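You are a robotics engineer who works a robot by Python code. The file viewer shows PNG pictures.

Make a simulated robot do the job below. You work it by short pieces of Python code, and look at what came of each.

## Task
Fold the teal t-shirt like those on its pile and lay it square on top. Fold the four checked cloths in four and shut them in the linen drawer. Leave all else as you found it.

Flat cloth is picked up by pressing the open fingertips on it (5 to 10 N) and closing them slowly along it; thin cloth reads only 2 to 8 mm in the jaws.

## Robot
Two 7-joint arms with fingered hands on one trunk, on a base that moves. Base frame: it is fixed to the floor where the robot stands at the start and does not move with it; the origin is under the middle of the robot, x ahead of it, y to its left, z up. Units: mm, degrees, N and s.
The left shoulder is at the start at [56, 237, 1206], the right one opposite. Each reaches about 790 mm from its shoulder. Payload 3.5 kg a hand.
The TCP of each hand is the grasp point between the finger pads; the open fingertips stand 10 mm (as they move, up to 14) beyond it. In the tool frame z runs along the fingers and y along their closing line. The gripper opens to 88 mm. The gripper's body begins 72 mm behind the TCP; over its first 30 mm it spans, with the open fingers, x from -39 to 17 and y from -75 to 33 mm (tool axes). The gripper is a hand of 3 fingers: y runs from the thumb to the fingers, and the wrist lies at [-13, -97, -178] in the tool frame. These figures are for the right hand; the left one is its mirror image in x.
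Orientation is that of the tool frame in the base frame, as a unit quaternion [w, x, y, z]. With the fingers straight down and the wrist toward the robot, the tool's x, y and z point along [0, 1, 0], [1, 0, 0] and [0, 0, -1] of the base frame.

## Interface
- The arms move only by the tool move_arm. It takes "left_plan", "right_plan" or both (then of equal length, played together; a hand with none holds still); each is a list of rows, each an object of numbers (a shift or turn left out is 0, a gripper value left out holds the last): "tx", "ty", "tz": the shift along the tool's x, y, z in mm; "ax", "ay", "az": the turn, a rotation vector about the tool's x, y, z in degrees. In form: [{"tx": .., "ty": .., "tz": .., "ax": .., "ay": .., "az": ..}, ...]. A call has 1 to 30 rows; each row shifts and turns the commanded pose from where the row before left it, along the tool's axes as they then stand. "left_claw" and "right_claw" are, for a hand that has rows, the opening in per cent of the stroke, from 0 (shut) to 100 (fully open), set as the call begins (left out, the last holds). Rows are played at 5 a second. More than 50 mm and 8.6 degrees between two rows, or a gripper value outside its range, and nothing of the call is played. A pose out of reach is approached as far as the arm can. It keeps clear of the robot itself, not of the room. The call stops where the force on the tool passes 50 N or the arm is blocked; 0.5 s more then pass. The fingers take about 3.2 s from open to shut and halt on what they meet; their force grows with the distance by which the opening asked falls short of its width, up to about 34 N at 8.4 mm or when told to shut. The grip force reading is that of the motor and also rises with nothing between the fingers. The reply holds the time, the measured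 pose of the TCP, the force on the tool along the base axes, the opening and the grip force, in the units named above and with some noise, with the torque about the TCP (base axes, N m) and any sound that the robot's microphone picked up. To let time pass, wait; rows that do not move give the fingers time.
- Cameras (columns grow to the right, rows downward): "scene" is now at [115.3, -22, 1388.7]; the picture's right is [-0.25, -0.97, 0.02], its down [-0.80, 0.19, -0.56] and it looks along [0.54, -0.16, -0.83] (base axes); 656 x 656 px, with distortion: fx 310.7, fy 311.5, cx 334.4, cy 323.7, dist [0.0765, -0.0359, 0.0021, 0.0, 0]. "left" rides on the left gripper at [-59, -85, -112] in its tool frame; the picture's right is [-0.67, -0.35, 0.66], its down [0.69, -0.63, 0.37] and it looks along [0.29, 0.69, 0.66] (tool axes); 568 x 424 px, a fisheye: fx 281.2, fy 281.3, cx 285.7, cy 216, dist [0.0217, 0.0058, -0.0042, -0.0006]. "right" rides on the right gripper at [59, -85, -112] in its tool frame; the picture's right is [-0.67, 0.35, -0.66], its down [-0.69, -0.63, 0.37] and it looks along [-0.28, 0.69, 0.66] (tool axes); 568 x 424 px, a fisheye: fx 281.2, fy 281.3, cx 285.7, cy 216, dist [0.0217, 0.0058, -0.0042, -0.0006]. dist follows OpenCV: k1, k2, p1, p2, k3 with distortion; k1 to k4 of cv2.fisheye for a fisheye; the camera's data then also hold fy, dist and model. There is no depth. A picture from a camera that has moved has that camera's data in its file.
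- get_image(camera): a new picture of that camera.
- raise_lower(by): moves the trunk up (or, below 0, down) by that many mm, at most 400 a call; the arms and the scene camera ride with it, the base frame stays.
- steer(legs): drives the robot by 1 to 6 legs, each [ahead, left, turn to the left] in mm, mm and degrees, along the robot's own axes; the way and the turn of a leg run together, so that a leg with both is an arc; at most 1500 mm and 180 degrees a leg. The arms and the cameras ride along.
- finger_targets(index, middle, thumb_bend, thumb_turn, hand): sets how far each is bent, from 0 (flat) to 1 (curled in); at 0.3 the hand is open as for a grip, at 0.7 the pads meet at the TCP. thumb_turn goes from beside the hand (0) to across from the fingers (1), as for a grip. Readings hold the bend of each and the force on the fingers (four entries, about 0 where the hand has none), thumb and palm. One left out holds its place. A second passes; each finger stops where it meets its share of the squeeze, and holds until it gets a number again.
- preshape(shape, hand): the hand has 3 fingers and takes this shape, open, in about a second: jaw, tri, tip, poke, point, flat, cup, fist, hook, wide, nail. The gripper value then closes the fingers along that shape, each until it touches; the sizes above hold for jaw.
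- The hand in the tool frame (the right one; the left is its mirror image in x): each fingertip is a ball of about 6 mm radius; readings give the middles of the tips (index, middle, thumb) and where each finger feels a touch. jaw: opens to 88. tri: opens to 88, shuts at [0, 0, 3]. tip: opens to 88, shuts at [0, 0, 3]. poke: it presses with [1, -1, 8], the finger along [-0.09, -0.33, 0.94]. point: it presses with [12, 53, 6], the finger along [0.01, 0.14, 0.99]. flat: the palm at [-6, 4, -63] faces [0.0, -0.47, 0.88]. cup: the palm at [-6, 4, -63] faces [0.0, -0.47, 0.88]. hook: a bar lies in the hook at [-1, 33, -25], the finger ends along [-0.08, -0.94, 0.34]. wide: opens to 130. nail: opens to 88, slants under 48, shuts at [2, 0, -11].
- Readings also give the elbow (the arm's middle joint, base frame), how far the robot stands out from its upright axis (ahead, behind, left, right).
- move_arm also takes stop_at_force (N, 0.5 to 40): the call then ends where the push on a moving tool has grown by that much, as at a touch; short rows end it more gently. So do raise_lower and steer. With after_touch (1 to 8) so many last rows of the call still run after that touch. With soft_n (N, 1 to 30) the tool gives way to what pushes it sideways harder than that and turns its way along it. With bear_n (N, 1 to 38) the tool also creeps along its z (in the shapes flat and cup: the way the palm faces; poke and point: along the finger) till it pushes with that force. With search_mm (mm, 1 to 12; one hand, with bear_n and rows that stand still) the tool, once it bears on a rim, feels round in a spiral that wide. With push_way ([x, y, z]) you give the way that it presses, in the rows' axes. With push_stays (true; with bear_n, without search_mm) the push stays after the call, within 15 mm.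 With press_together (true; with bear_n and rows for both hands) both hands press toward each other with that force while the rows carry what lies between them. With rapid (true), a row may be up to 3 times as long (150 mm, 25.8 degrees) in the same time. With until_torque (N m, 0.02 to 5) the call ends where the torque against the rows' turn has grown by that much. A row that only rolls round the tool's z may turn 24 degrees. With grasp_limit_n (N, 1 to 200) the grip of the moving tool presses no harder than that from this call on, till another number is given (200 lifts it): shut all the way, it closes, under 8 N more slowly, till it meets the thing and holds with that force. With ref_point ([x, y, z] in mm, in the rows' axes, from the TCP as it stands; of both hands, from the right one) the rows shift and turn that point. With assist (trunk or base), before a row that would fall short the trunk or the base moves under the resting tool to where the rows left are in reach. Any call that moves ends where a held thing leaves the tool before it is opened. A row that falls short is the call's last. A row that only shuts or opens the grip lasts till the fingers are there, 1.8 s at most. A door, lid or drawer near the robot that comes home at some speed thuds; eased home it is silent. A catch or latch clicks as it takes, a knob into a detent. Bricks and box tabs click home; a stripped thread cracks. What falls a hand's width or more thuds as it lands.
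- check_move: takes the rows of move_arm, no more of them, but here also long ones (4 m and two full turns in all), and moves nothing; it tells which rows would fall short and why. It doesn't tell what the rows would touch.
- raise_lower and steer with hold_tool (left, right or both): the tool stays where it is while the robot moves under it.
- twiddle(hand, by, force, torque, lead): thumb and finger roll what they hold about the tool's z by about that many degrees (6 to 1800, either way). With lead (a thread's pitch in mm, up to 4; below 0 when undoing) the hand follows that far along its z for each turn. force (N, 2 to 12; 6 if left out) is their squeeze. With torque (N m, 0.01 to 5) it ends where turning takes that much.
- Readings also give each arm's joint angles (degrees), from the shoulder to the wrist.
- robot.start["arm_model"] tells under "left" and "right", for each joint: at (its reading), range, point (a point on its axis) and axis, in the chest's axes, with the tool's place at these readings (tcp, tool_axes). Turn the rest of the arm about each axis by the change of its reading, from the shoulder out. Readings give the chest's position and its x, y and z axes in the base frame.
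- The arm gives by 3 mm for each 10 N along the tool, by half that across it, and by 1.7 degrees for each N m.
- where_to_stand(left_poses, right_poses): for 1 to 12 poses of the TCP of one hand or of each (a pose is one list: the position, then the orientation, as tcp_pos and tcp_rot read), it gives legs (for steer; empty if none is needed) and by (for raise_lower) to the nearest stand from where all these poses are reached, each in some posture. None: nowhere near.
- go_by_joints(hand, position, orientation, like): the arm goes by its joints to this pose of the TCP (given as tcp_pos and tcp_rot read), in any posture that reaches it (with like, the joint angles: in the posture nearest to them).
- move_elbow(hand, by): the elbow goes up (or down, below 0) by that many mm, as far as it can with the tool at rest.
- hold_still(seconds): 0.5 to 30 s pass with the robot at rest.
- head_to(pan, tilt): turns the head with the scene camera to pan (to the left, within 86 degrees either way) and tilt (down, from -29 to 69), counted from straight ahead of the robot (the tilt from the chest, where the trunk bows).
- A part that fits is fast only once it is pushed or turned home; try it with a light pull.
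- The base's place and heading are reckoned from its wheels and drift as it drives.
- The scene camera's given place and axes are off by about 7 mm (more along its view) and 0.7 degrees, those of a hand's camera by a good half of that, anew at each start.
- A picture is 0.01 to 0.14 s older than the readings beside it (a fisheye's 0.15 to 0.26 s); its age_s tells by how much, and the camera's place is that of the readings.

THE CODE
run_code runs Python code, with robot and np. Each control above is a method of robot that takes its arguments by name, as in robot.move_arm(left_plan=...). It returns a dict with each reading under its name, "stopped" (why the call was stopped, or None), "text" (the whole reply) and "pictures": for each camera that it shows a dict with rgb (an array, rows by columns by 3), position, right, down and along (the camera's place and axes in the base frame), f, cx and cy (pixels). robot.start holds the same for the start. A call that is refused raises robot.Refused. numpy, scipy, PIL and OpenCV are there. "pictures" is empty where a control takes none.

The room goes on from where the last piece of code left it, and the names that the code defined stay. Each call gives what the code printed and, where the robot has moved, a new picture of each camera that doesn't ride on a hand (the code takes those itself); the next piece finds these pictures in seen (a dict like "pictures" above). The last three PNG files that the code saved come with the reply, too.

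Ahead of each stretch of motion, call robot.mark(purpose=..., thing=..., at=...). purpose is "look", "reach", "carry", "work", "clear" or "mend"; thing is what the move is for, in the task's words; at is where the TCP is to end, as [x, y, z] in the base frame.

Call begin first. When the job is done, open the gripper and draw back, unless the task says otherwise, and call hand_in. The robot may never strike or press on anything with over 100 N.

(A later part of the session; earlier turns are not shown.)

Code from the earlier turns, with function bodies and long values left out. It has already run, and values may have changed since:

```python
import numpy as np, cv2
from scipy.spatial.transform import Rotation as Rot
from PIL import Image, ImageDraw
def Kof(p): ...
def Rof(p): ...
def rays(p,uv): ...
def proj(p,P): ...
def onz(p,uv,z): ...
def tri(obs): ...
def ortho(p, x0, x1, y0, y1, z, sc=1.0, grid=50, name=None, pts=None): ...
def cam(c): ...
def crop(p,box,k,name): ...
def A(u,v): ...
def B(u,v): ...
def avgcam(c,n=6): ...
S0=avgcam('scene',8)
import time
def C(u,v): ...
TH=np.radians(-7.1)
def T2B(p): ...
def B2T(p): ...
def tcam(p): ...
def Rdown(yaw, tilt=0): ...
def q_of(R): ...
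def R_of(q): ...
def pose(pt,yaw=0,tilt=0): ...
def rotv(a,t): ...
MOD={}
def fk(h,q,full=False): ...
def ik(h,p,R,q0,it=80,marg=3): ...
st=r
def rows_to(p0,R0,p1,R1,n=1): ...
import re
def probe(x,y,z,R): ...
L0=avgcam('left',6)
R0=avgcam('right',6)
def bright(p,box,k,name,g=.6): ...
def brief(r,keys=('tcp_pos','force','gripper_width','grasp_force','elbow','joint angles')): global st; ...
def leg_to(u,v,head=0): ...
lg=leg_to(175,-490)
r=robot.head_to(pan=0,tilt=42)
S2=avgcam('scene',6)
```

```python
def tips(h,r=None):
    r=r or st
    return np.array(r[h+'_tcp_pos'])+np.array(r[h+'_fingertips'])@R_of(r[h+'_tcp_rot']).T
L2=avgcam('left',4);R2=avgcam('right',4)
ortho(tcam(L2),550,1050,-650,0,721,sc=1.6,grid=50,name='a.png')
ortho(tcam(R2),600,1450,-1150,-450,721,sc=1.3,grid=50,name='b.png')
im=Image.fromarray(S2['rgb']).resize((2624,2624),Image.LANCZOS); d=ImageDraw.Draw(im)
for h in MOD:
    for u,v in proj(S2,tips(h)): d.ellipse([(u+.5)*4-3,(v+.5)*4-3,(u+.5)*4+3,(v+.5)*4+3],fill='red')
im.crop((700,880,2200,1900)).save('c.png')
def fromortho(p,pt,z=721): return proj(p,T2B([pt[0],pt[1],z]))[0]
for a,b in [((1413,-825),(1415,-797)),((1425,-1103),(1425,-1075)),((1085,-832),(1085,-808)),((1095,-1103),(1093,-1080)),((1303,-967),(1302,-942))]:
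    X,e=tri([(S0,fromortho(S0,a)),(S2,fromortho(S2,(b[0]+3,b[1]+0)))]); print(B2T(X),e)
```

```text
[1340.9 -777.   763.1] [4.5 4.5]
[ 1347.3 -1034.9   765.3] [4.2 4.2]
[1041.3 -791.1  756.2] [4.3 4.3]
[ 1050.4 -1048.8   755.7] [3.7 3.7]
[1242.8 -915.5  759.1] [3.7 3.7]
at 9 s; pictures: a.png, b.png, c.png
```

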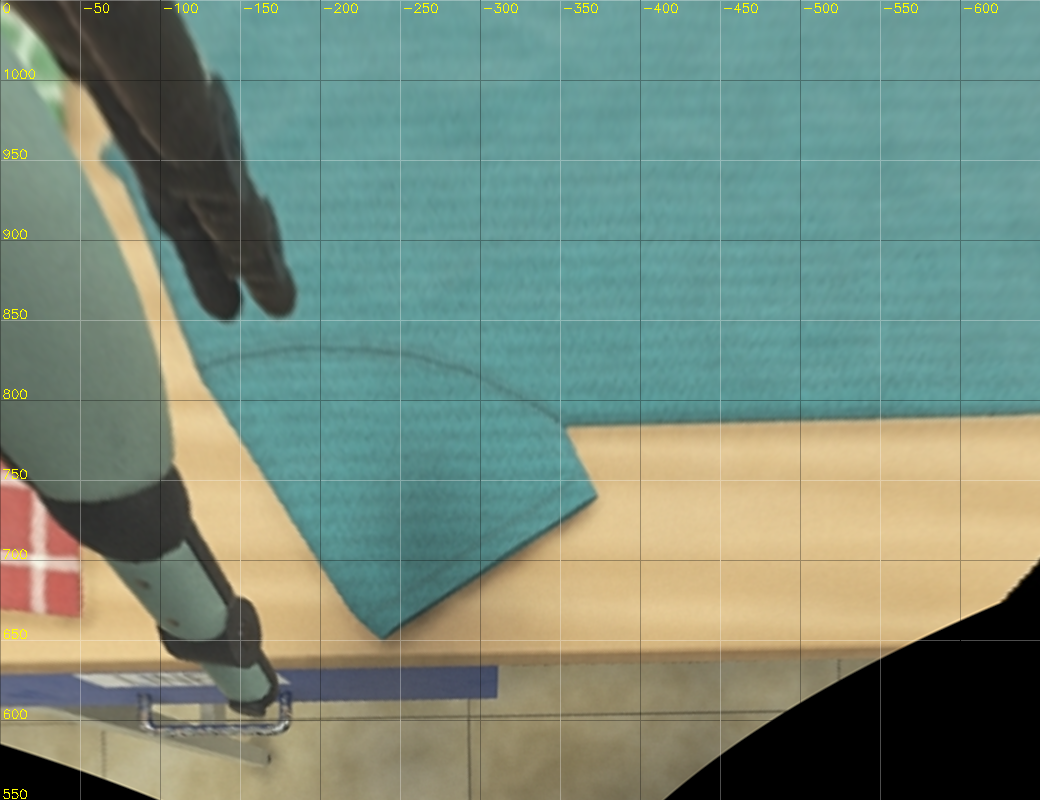

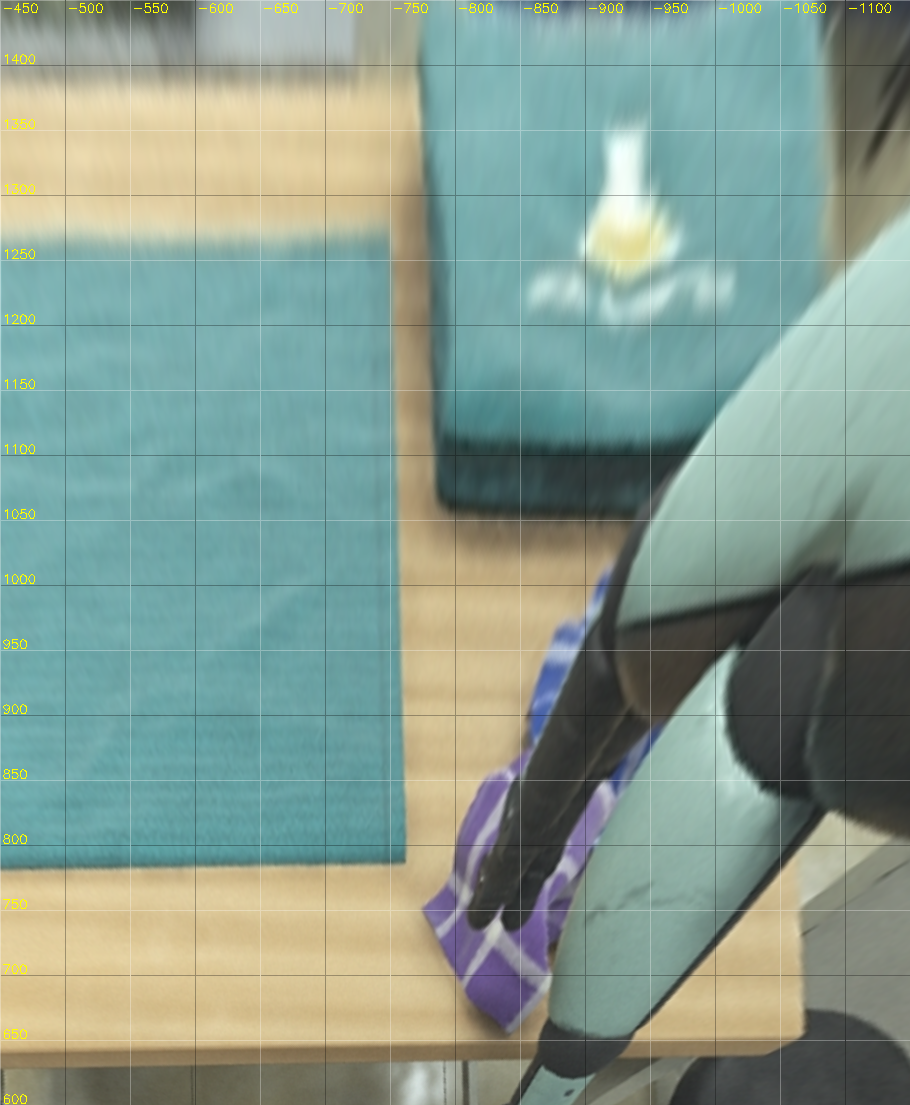

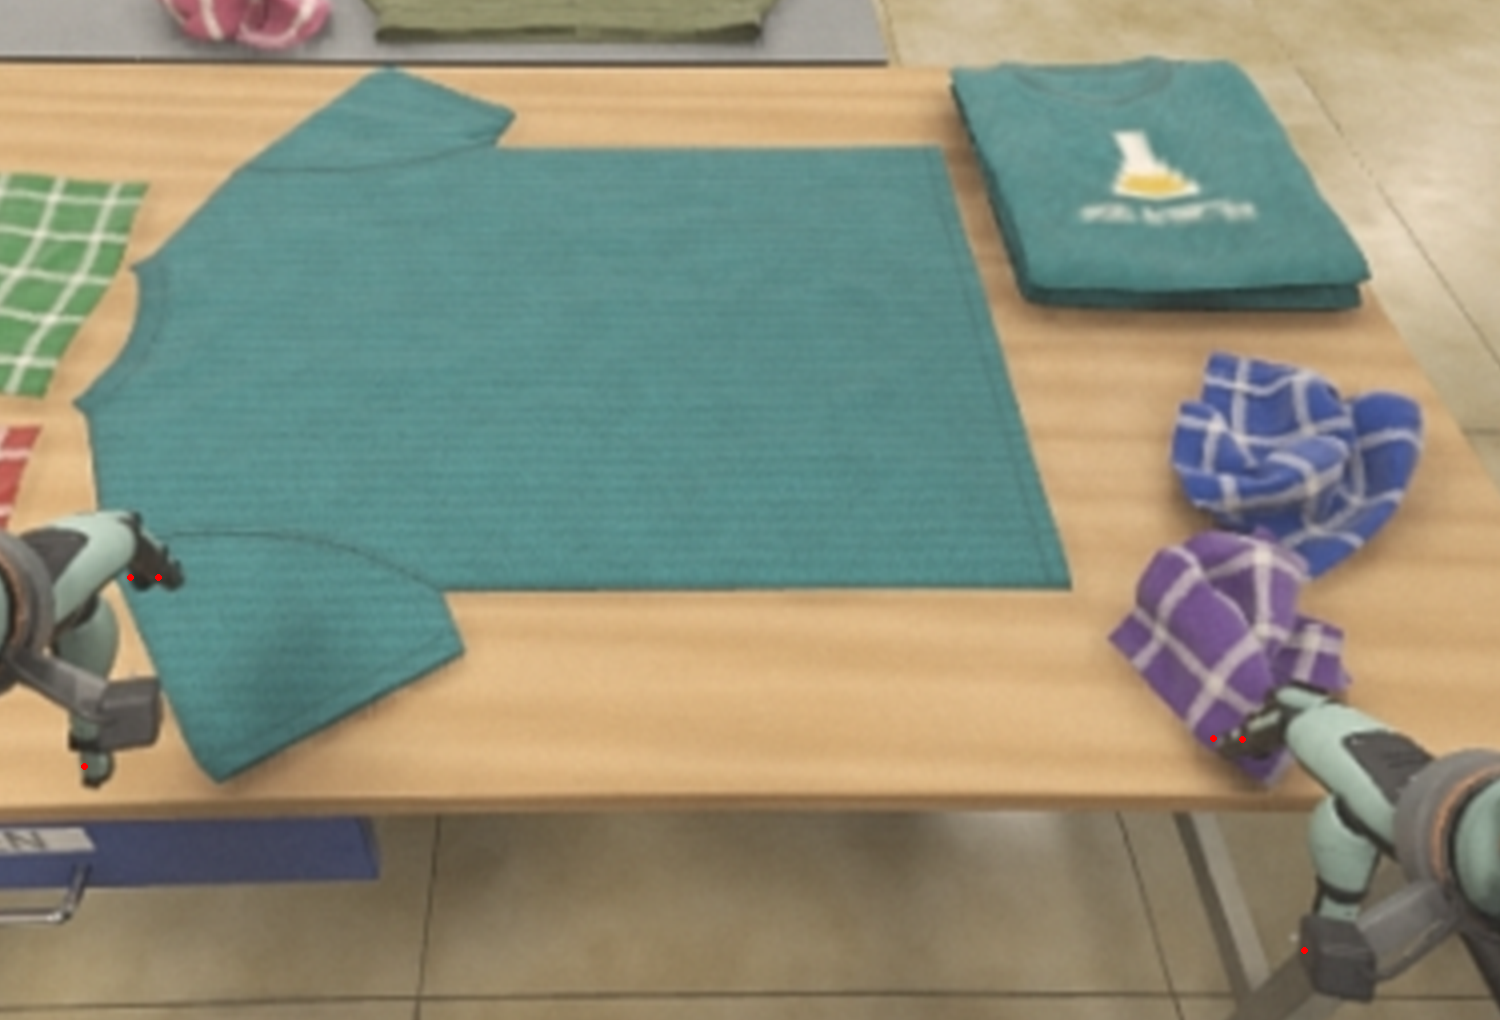

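```python
from scipy.interpolate import PchipInterpolator, CubicSpline
from scipy.spatial.transform import Slerp
def Rz(a): return Rot.from_euler('z',a,degrees=True).as_matrix()
def RT(yaw=0,tilt=0,roll=0):
    # table frame. yaw: heading of tool y; tilt>0: fingers lean toward +y tool; roll>0: fingers lean toward tool +x (left of heading)
    return Rdown(yaw,tilt)@Rot.from_euler('y',roll,degrees=True).as_matrix()
def cur(h): return B2T(st[h+'_tcp_pos']), Rz(-np.degrees(TH))@R_of(st[h+'_tcp_rot'])
def ease(n,k=1.):
    s=np.arange(1,n+1)/n; return (1-k)*s+k*(3*s**2-2*s**3)
def sample(h,wps,ss,knots=None):
    p0,R0=cur(h); P=[p0];Rs=[R0]
    for w in wps:
        if isinstance(w,tuple): P.append(np.array(w[0],float));Rs.append(w[1])
        else: P.append(np.array(w,float));Rs.append(None)
    P=np.array(P)
    if Rs[-1] is None: Rs[-1]=[x for x in Rs if x is not None][-1]
    if knots is None:
        d=np.linalg.norm(np.diff(P,axis=0),axis=1)+1e-3; d=d**.75; knots=np.r_[0,np.cumsum(d)]/d.sum()
    knots=np.array(knots,float); ss=np.clip(ss,0,knots[-1])
    pos=PchipInterpolator(knots,P)(ss)
    idx=[i for i,x in enumerate(Rs) if x is not None]
    rot=Slerp(knots[idx],Rot.from_matrix(np.array([Rs[i] for i in idx])))(ss).as_matrix()
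    return list(zip(pos,rot))
def torows(h,poses):
    p,R=cur(h); out=[]
    for p1,R1 in poses:
        out+=rows_to(p,R,p1,R1); p,R=np.array(p1,float),R1
    return out
def rowmax(rows): return max(max(np.linalg.norm([r['tx'],r['ty'],r['tz']])/49,np.linalg.norm([r['ax'],r['ay'],r['az']])/8.4) for r in rows)
def plan(L=None,R=None,n=None,speed=150,k=.7,knots=None,hold=0):
    W={h:w for h,w in (('left',L),('right',R)) if w is not None}
    if n is None:
        ln=0
        for h,w in W.items():
            P=np.array([cur(h)[0]]+[x[0] for x in sample(h,w,np.linspace(0,1,30),knots)]); ln=max(ln,np.linalg.norm(np.diff(P,axis=0),axis=1).sum())
        n=int(np.clip(np.ceil(ln/speed*5),2,30-hold))
    while True:
        out={h+'_plan':torows(h,sample(h,w,ease(n,k),knots)) for h,w in W.items()}
        if max(rowmax(v) for v in out.values())<=1: break
        n+=1
        if n+hold>30:
            if k>0: k=0;n=30-hold
            else: raise Exception('too long')
    for v in out.values(): v+=[dict(tx=0.,ty=0.,tz=0.,ax=0.,ay=0.,az=0.)]*hold
    return out
def check(pl):
    c=robot.check_move(**pl); t='\n'.join(l for l in c['text'].split('\n') if 'fingertips' not in l); return ('fall short' not in t),t
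def go(L=None,R=None,lc=None,rc=None,n=None,speed=150,k=.7,knots=None,hold=0,force=False,**kw):
    pl=plan(L,R,n,speed,k,knots,hold); ok,t=check(pl)
    if not ok:
        print('CHECK:',t)
        if not force: raise Exception('falls short')
    if lc is not None: kw['left_claw']=lc
    if rc is not None: kw['right_claw']=rc
    r=robot.move_arm(**pl,**kw); brief(r); return r
def mark(p,thing,at): robot.mark(purpose=p,thing=thing,at=[round(float(a),1) for a in T2B(at)])
SH='teal t-shirt'
mark('reach',SH,[678,-244,770])
go(L=[([678,-244,850],RT(0))],R=[([803,-742,850],RT(0))],lc=48,rc=44,speed=180)
r=robot.raise_lower(by=-80); brief(r); print(r['left_fingertips'],r['right_fingertips'],r['chest axes'])
L3=avgcam('left',3);R3=avgcam('right',3)
ortho(tcam(L3),600,850,-400,-100,723,sc=3,grid=25,name='a.png',pts=B2T(tips('left')))
ortho(tcam(R3),700,950,-850,-550,723,sc=3,grid=25,name='b.png',pts=B2T(tips('right')))
Image.fromarray(np.hstack([L3['rgb'],R3['rgb']])).resize((1704,636),Image.LANCZOS).save('c.png')
```

```text
t 11.1 stopped None base [120.6, -503.6, -7.2] chest [116.6, -503.6, 1199.0] pitch 5.1 out [680.0, 260.0, 510.0, 450.0]
  left T [ 678.5 -243.8  849.8] F [-0.  -0.6 -1.2] w 41.5 g 0.1 elb [ 353.6  -55.7 1002. ] q [ 27  45 -31 108  50 -86  69] ff [0.1, 0.0, 0.0, 0.0, 0.0, 0.1]
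  right T [ 802.9 -742.8  850.8] F [ 0.7 -0.7  0. ] w 39.1 g 0.0 elb [ 435.2 -856.8 1023. ] q [ 44  35 -28  74  51 -74  49] ff [0.0, 0.1, 0.0, 0.1, 0.0, 0.0]
  >> left joints allow a turn about the tool's z of: [280.0, -120.0]
  >> right joints allow a turn about the tool's z of: [90.0, -70.0]
t 12.7 stopped None base [120.7, -503.6, -7.2] chest [143.7, -507.0, 1116.3] pitch 10.3 out [680.0, 260.0, 500.0, 440.0]
  left T [ 677.5 -244.   771.7] F [ 0.5 -0.3 -0.1] w 41.5 g 0.1 elb [351.  -67.1 888. ] q [ 24  41 -21 115  50 -93  67] ff [0.0, 0.1, 0.0, 0.1, 0.1, 0.1]
  right T [ 802.6 -742.5  772.9] F [ 2.6 -0.8 -0.9] w 39.1 g 0.0 elb [ 435.7 -852.7  907. ] q [ 41  33 -18  84  48 -82  49] ff [0.0, 0.0, 0.0, 0.1, 0.0, 0.0]
[[-5.6, 27.3, 4.3], [9.5, 27.6, 2.6], [-0.2, -26.3, 1.5]] [[4.1, 25.1, 2.3], [-8.7, 25.0, 3.0], [0.1, -26.0, 1.9]] [[0.9762, -0.1201, -0.1804], [0.1221, 0.9925, -0.0001], [0.1791, -0.0219, 0.9836]]
at 13 s; pictures: scene, a.png, b.png, c.png
```

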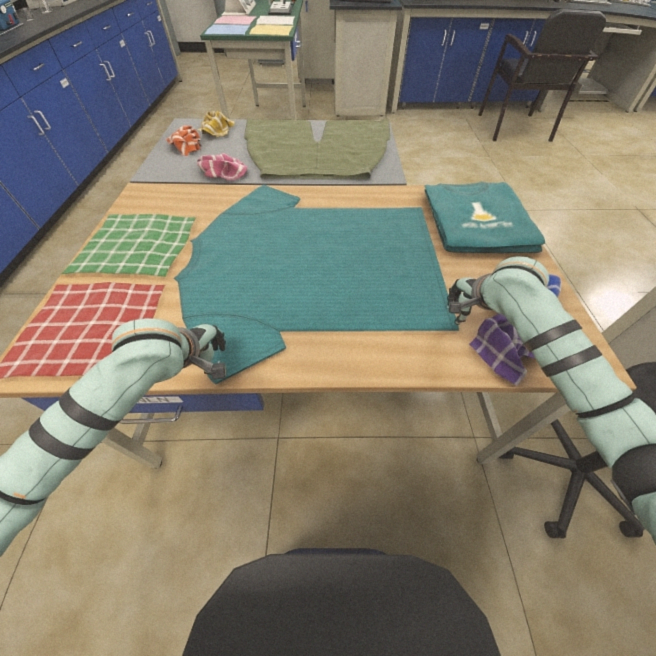

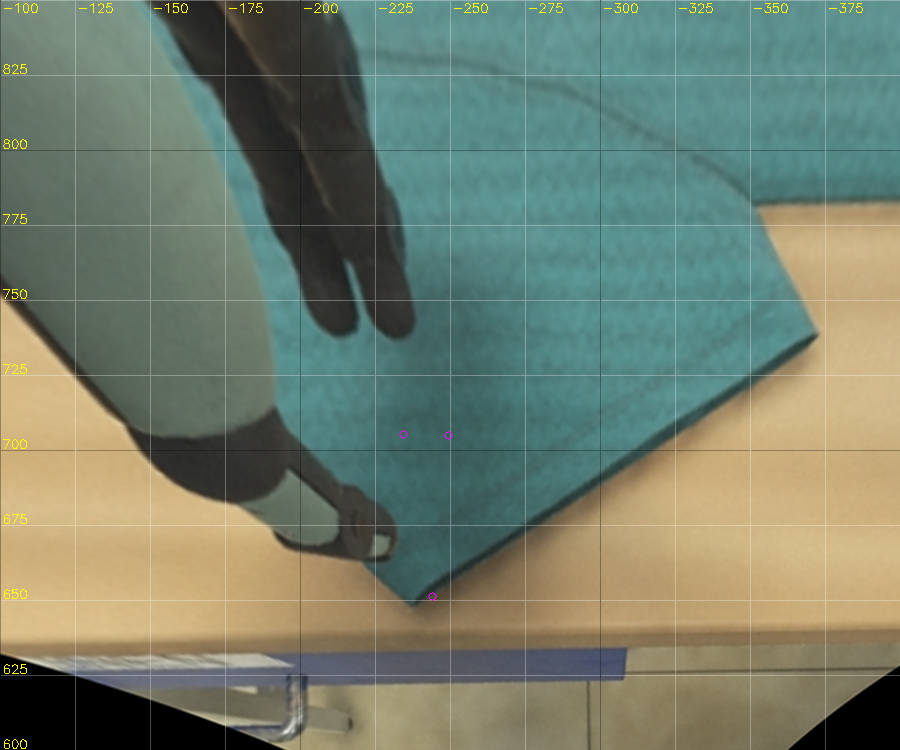

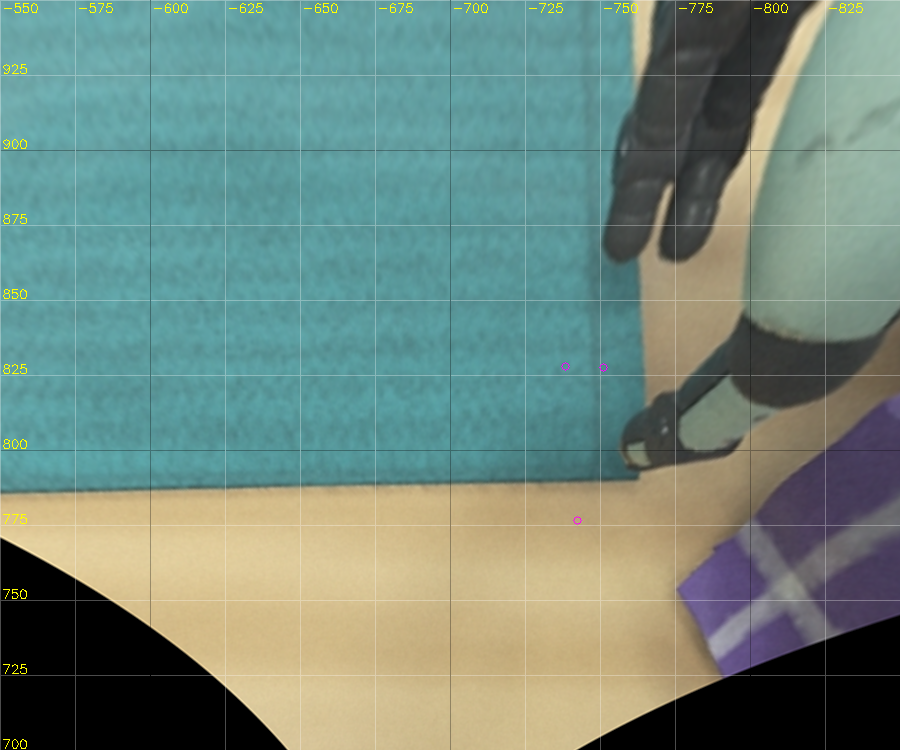

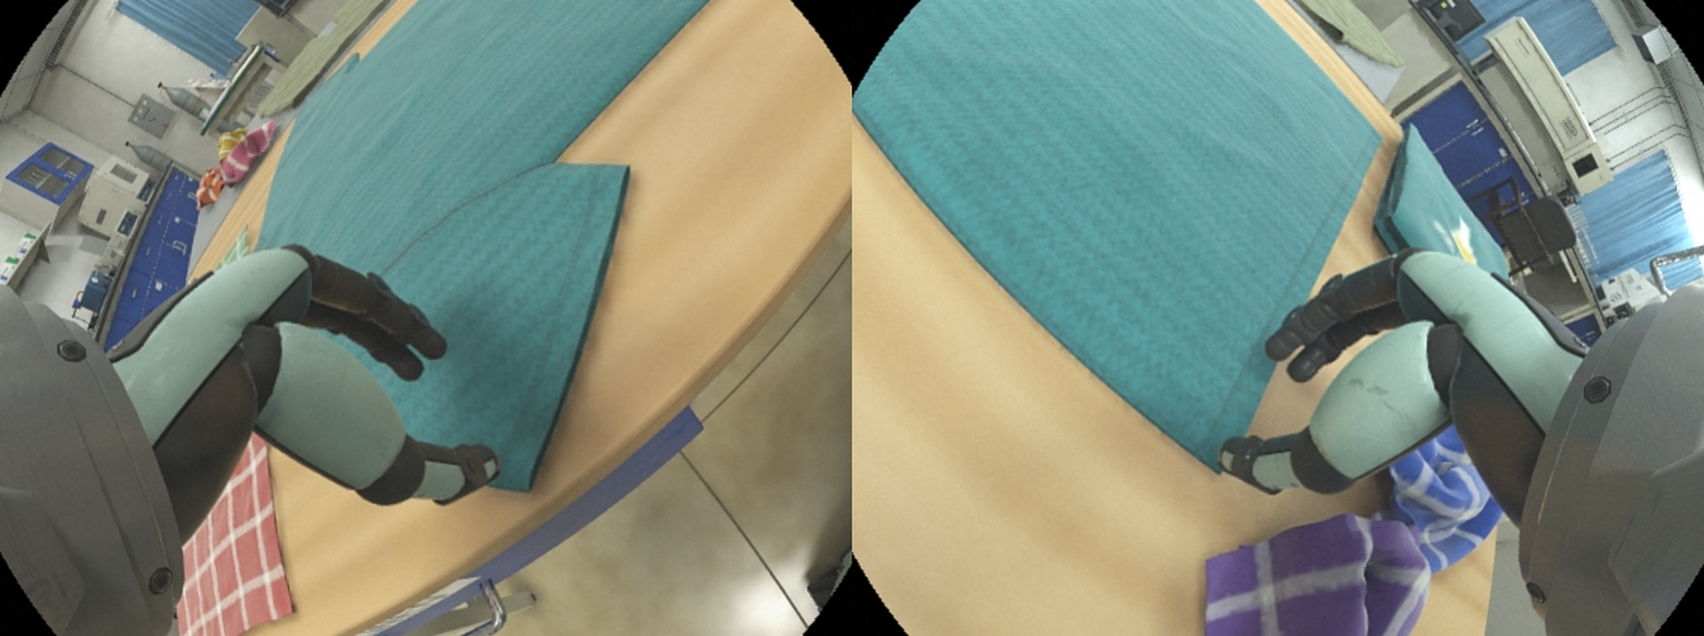

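```python
Z0=dict(tx=0.,ty=0.,tz=0.,ax=0.,ay=0.,az=0.)
mark('reach',SH,[676,-239,730])
go(L=[([676,-239,737],RT(0))],R=[([809,-742,737],RT(0))],n=3)
r=robot.move_arm(left_plan=[Z0]*4,right_plan=[Z0]*4,bear_n=7); brief(r)
print(B2T(tips('left')),B2T(tips('right')))
def hands(name='c.png',k=1.5,n=2):
    global HL,HR
    HL=avgcam('left',n);HR=avgcam('right',n)
    Image.fromarray(np.hstack([HL['rgb'],HR['rgb']])).resize((int(1136*k),int(424*k)),Image.LANCZOS).save(name)
hands()
```

```text
t 14.2 stopped None base [120.6, -503.6, -7.2] chest [144.0, -507.0, 1116.3] pitch 10.3 out [680.0, 260.0, 490.0, 430.0]
  left T [ 676.6 -239.4  734.9] F [ 0.   0.8 -0.9] w 41.5 g 0.1 elb [338.2 -69.7 881. ] q [ 22  40 -23 111  43 -85  64] ff [0.0, 0.0, 0.0, 0.0, 0.0, 0.0]
  right T [ 808.6 -742.6  735. ] F [ 0.3 -1.1  0.2] w 39.1 g 0.1 elb [ 435.6 -843.6  901. ] q [ 41  31 -19  77  44 -74  45] ff [0.0, 0.0, 0.0, 0.0, 0.0, 0.1]
  >> left joints allow a turn about the tool's z of: [280.0, -110.0]
  >> right joints allow a turn about the tool's z of: [90.0, -80.0]
t 15.5 stopped None base [120.6, -503.6, -7.2] chest [141.8, -506.8, 1116.5] pitch 10.2 out [680.0, 260.0, 490.0, 430.0]
  left T [ 677.6 -239.3  730.8] F [ 1.1 -2.1  9.7] w 42.0 g 0.0 elb [337.3 -70.8 880. ] q [ 22  40 -23 110  42 -83  63] ff [0.1, 0.0, 0.0, 0.0, 0.0, 0.0]
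  right T [ 808.6 -742.8  730.7] F [ 1.2 -1.   7.4] w 39.6 g 0.0 elb [ 436.5 -842.5  901. ] q [ 41  31 -20  76  44 -73  44] ff [0.1, 0.0, 0.1, 0.1, 0.0, 0.0]
  >> left_mean force: [0.08, -1.14, 4.0]
  >> right_mean force: [0.51, -1.17, 3.87]
  >> left joints allow a turn about the tool's z of: [280.0, -110.0]
  >> right joints allow a turn about the tool's z of: [90.0, -70.0]
[[ 704.9 -244.9  726.9]
 [ 705.2 -229.8  728.6]
 [ 649.8 -239.4  727.7]] [[ 833.7 -738.7  728.5]
 [ 833.6 -751.5  727.8]
 [ 782.6 -742.6  728.7]]
at 16 s; pictures: scene, c.png
```

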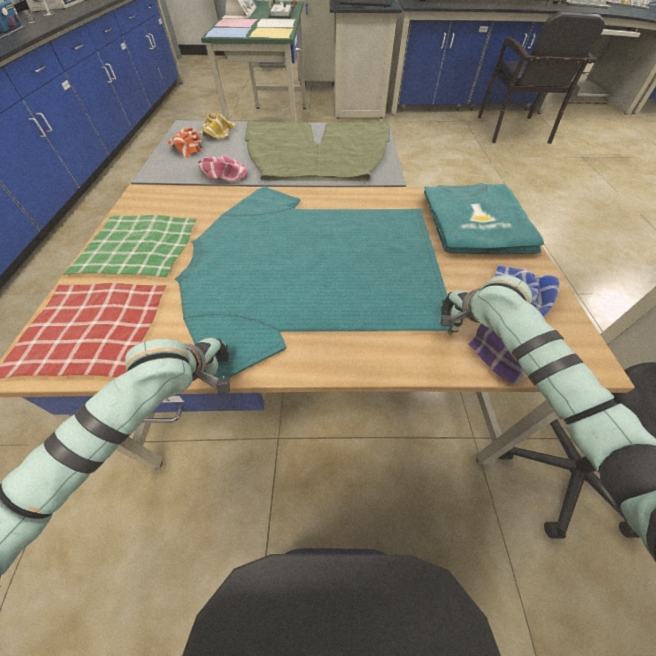

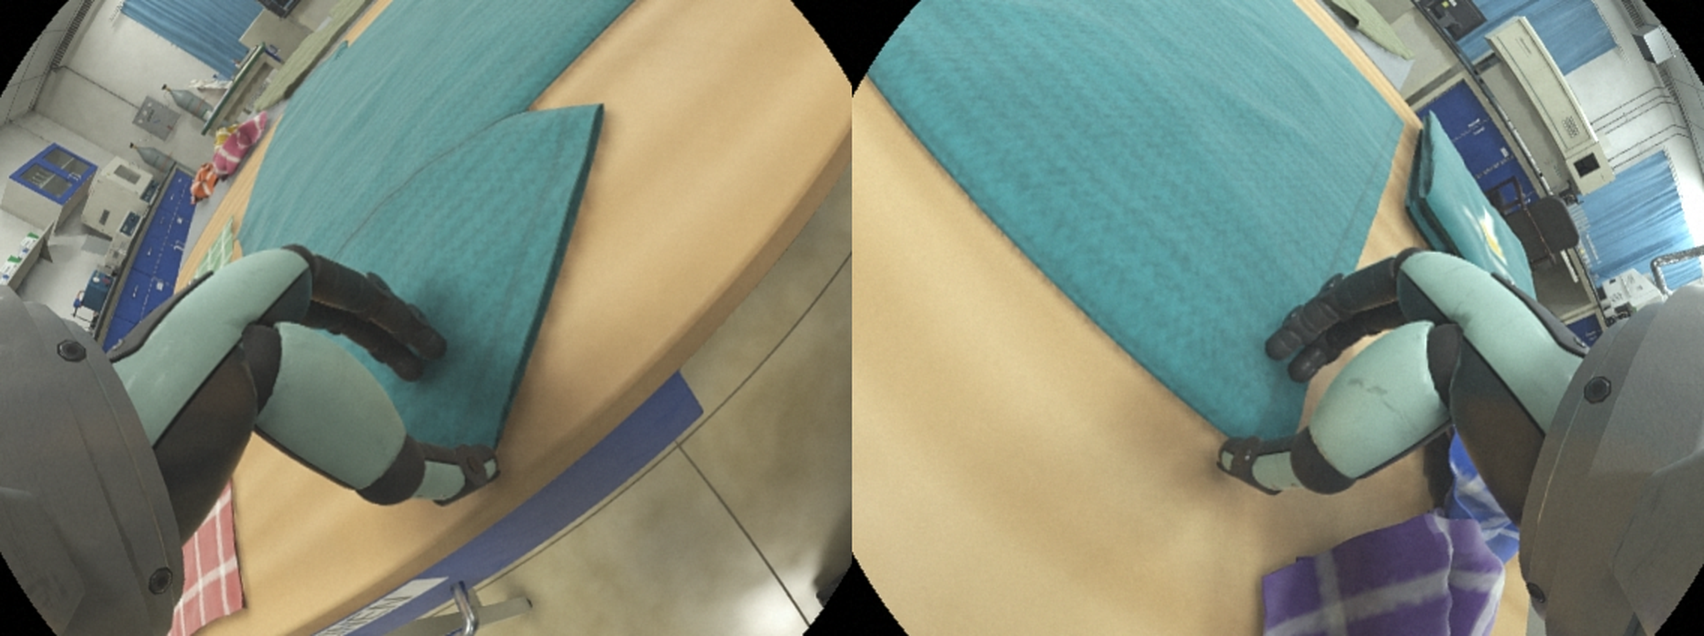

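```python
mark('work',SH,[695,-239,730])
rows=[dict(Z0,ty=2.3)]*8+[Z0]*2
t0=time.time()
r=robot.move_arm(left_plan=rows,right_plan=rows,left_claw=0,right_claw=0,bear_n=7); brief(r); print(time.time()-t0)
print(B2T(tips('left')),B2T(tips('right')))
hands('b.png')
pl,pr=cur('left')[0],cur('right')[0]
mark('work',SH,pl+[-8,0,25])
go(L=[pl+[-8,0,25]],R=[pr+[-8,0,25]],n=4)
hands()
```

```text
t 18.0 stopped None base [120.6, -503.6, -7.2] chest [142.0, -506.6, 1116.3] pitch 10.2 out [690.0, 260.0, 490.0, 420.0]
  left T [ 695.4 -240.2  731.4] F [-0.3  0.4  6.3] w 0.0 g 34.0 elb [353.2 -76.9 882. ] q [ 25  39 -24 106  43 -82  62] ff [0.0, 0.1, 0.0, 0.0, 0.0, 0.1]
  right T [ 827.3 -742.   731.2] F [ 1.1 -0.7  6.9] w 0.0 g 33.9 elb [ 452.4 -832.5  910. ] q [ 45  30 -20  70  44 -70  42] ff [0.0, 0.0, 0.0, 0.0, 0.0, 0.1]
  >> left_mean force: [0.57, -0.19, 7.6]
  >> right_mean force: [1.1, -1.31, 7.27]
  >> left joints allow a turn about the tool's z of: [270.0, -120.0]
  >> right joints allow a turn about the tool's z of: [80.0, -60.0]
58.51787877082825
[[ 699.7 -244.9  727.3]
 [ 698.9 -231.6  728.4]
 [ 687.  -241.7  728.7]] [[ 830.5 -736.2  727. ]
 [ 831.9 -751.2  728.9]
 [ 818.4 -742.2  727.8]]
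t 19.3 stopped None base [120.6, -503.6, -7.2] chest [144.3, -507.0, 1116.2] pitch 10.4 out [680.0, 260.0, 490.0, 430.0]
  left T [ 687.9 -239.6  754.5] F [-1.  -1.2 -0.5] w 0.0 g 34.1 elb [351.5 -71.1 886. ] q [ 24  40 -22 111  46 -88  64] ff [0.0, 0.0, 0.1, 0.0, 0.0, 0.0]
  right T [ 819.1 -742.   752. ] F [ 1.6 -1.5 -0.7] w 0.0 g 33.8 elb [ 446.4 -841.3  909. ] q [ 44  31 -19  76  46 -77  45] ff [0.1, 0.0, 0.1, 0.1, 0.0, 0.0]
  >> left joints allow a turn about the tool's z of: [280.0, -110.0]
  >> right joints allow a turn about the tool's z of: [90.0, -70.0]
at 19 s; pictures: scene, b.png, c.png
```

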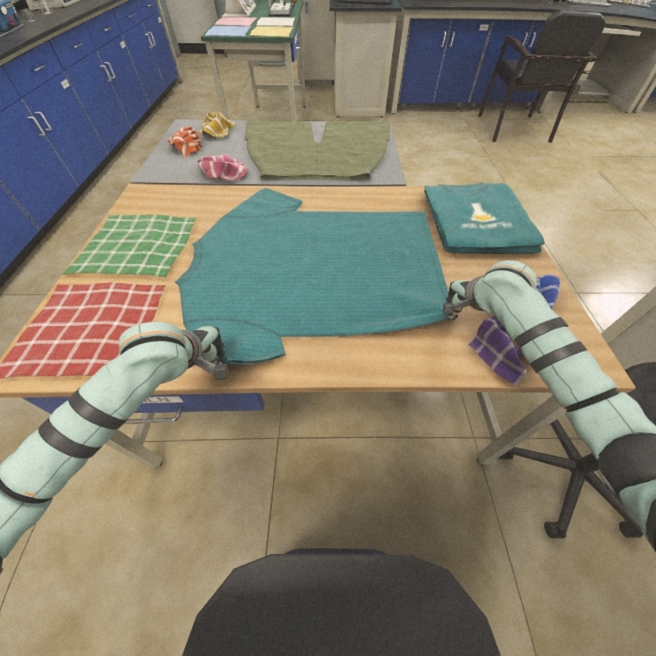

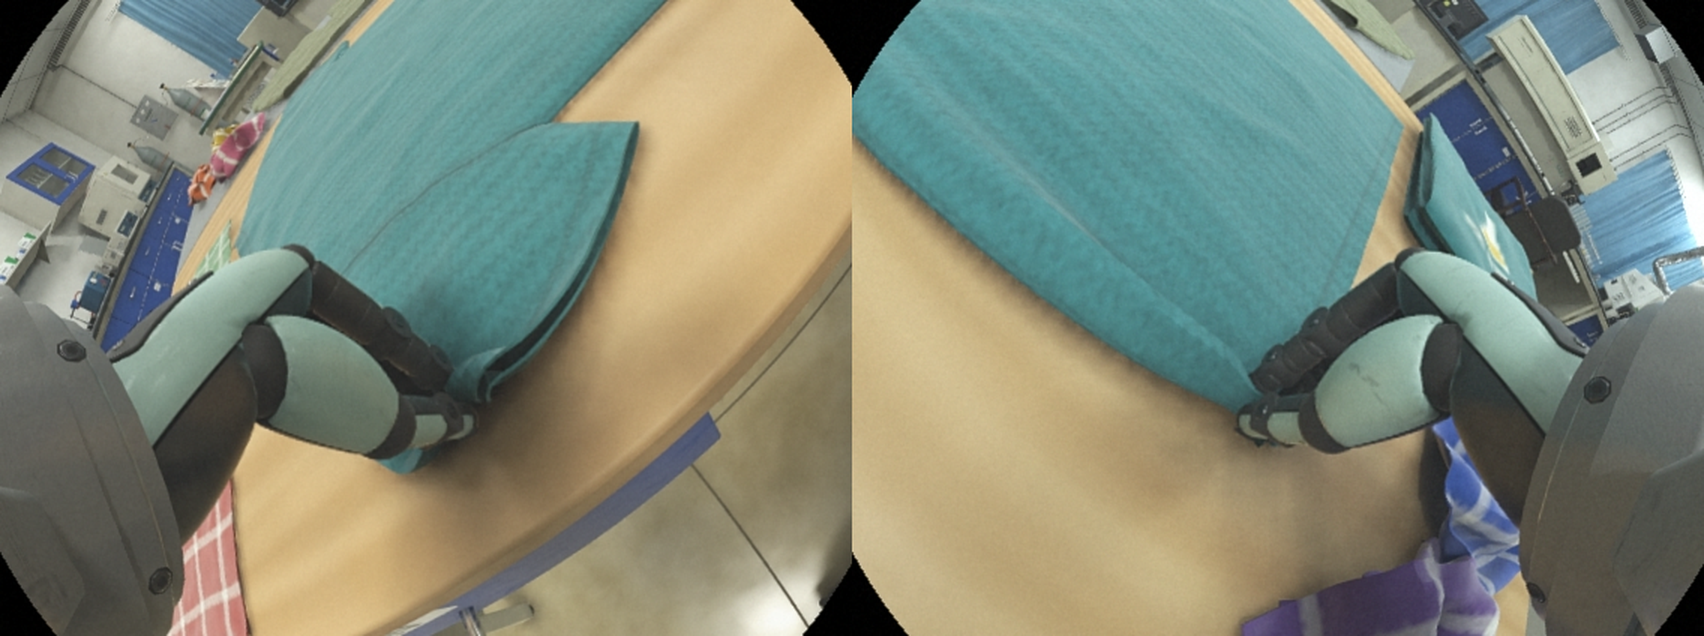

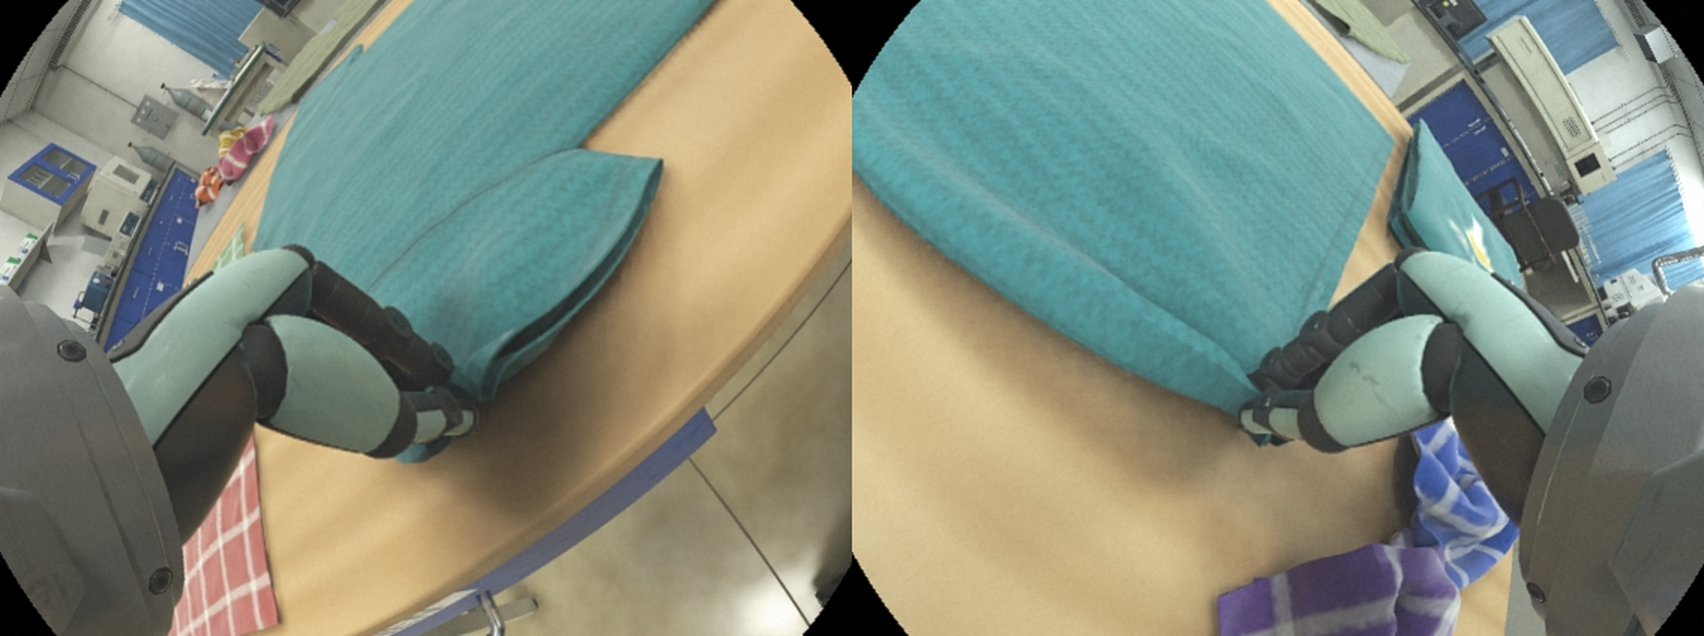

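```python
ZT=722
def top(name='a.png',box=(450,1450,-1150,260),z=724,sc=1.0,n=4,grid=50,pts=None):
    global S
    S=avgcam('scene',n); return ortho(tcam(fixcam(S)),*box,z,sc=sc,grid=grid,name=name,pts=pts)
def fixcam(p): return p
pl,pr=cur('left')[0],cur('right')[0]
mark('work',SH,pl+[-205,0,0])
t0=time.time()
go(L=[pl+[-205,0,0]],R=[pr+[-215,0,0]],speed=110); print(time.time()-t0)
_=top(); hands()
```

```text
CHECK: left hand would fall short: row 10 (row 10: joint 4 at its end (1 is at the shoulder); short by 8.0 mm and 0.0 degrees; the last pose is in reach with the trunk moved by 50.0 mm; with assist the robot looks for a place from which the rows are in reach)
Traceback (most recent call last):
  File "code14", line 10, in <module>
    go(L=[pl+[-205,0,0]],R=[pr+[-215,0,0]],speed=110); print(time.time()-t0)
    ~~^^^^^^^^^^^^^^^^^^^^^^^^^^^^^^^^^^^^^^^^^^^^^^^
  File "code11", line 53, in go
    if not force: raise Exception('falls short')
                  ^^^^^^^^^^^^^^^^^^^^^^^^^^^^^^
Exception: falls short
at 19 s; pictures: scene
```

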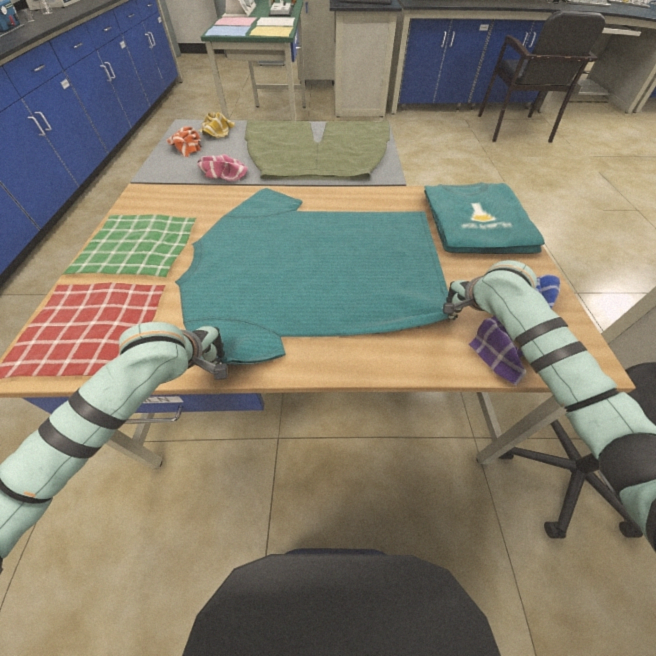

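```python
mark('work',SH,pl+[-205,0,-8])
t0=time.time()
go(L=[(pl+[-205,0,-8],RT(0,-12))],R=[(pr+[-215,0,-4],RT(0,-12))],speed=110); print(time.time()-t0)
_=top(); hands()
```

```text
t 21.9 stopped None base [120.6, -503.6, -7.2] chest [142.4, -506.9, 1116.3] pitch 10.3 out [480.0, 260.0, 530.0, 490.0]
  left T [ 482.7 -239.3  745.9] F [ 0.  -0.3 -1.1] w 0.0 g 33.9 elb [216.7 -32.5 896. ] q [  -2   47  -20  141   53 -104   78] ff [0.1, 0.1, 0.0, 0.0, 0.0, 0.1]
  right T [ 603.7 -743.2  748.2] F [ 2.6 -2.4 -0.1] w 0.0 g 33.8 elb [ 306.6 -900.   870. ] q [  15   38  -14  120   60 -107   67] ff [0.0, 0.1, 0.1, 0.0, 0.1, 0.0]
  >> left joints allow a turn about the tool's z of: [310.0, -70.0]
  >> right joints allow a turn about the tool's z of: [80.0, -290.0]
59.01131057739258
at 23 s; pictures: scene, a.png, c.png
```

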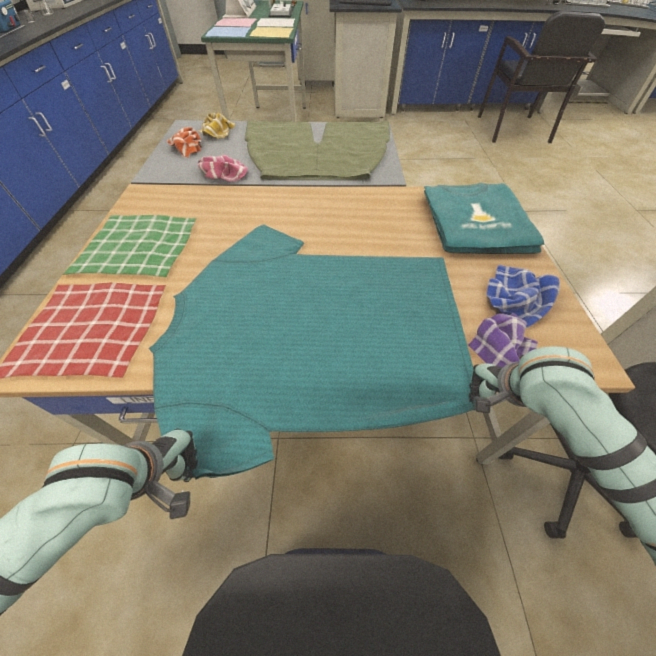

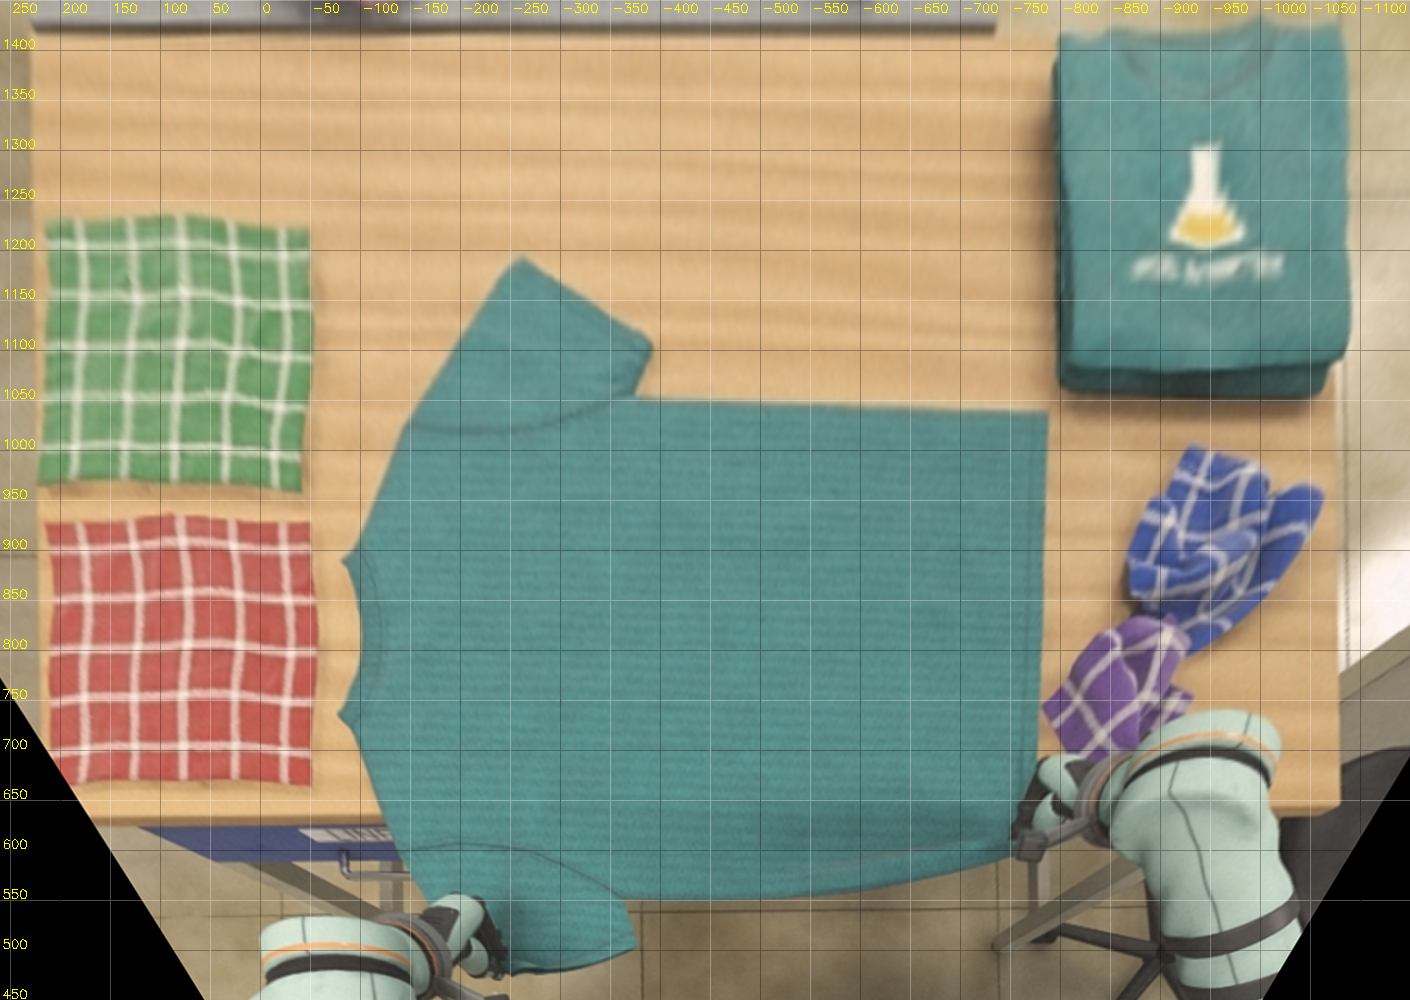

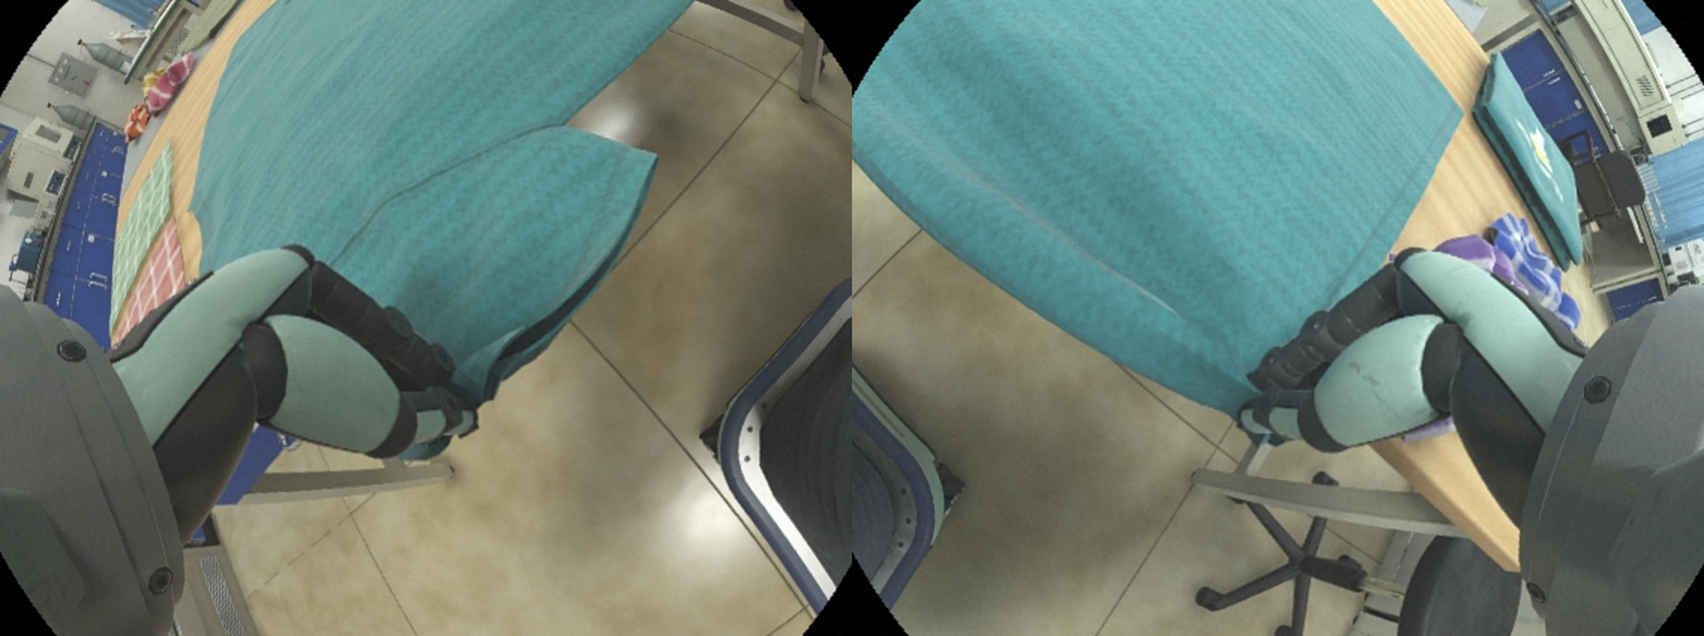

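```python
mark('work',SH,[865,-252,755])
t0=time.time()
go(L=[[548,-241,845],[675,-246,895],[800,-250,845],([865,-252,758],RT(0,-12))],
   R=[[622,-743,778],[663,-745,792],[703,-746,778],([727,-747,755],RT(0,-22))],n=18,knots=[0,.25,.5,.75,1],k=.5); print(time.time()-t0)
_=top(box=(550,1250,-900,0),sc=1.5); hands()
```

```text
t 27.7 stopped None base [120.6, -503.6, -7.2] chest [145.0, -507.5, 1115.7] pitch 10.4 out [740.0, 260.0, 360.0, 450.0]
  left T [ 865.  -252.7  759.9] F [ 0.2 -1.2  0.1] w 0.0 g 33.9 elb [ 518.9 -193.3  970. ] q [ 63  23 -19  45  52 -80  36] ff [0.0, 0.0, 0.0, 0.0, 0.1, 0.0]
  right T [ 727.6 -746.   755. ] F [ 1.5 -1.1  0.8] w 0.0 g 33.9 elb [ 434.1 -856.   907. ] q [  41   33  -17   85   70 -110   59] ff [0.0, 0.1, 0.1, 0.1, 0.0, 0.0]
  >> left joints allow a turn about the tool's z of: [30.0, -40.0]
  >> right joints allow a turn about the tool's z of: [100.0, -80.0]
120.18241214752197
at 28 s; pictures: scene, a.png, c.png
```

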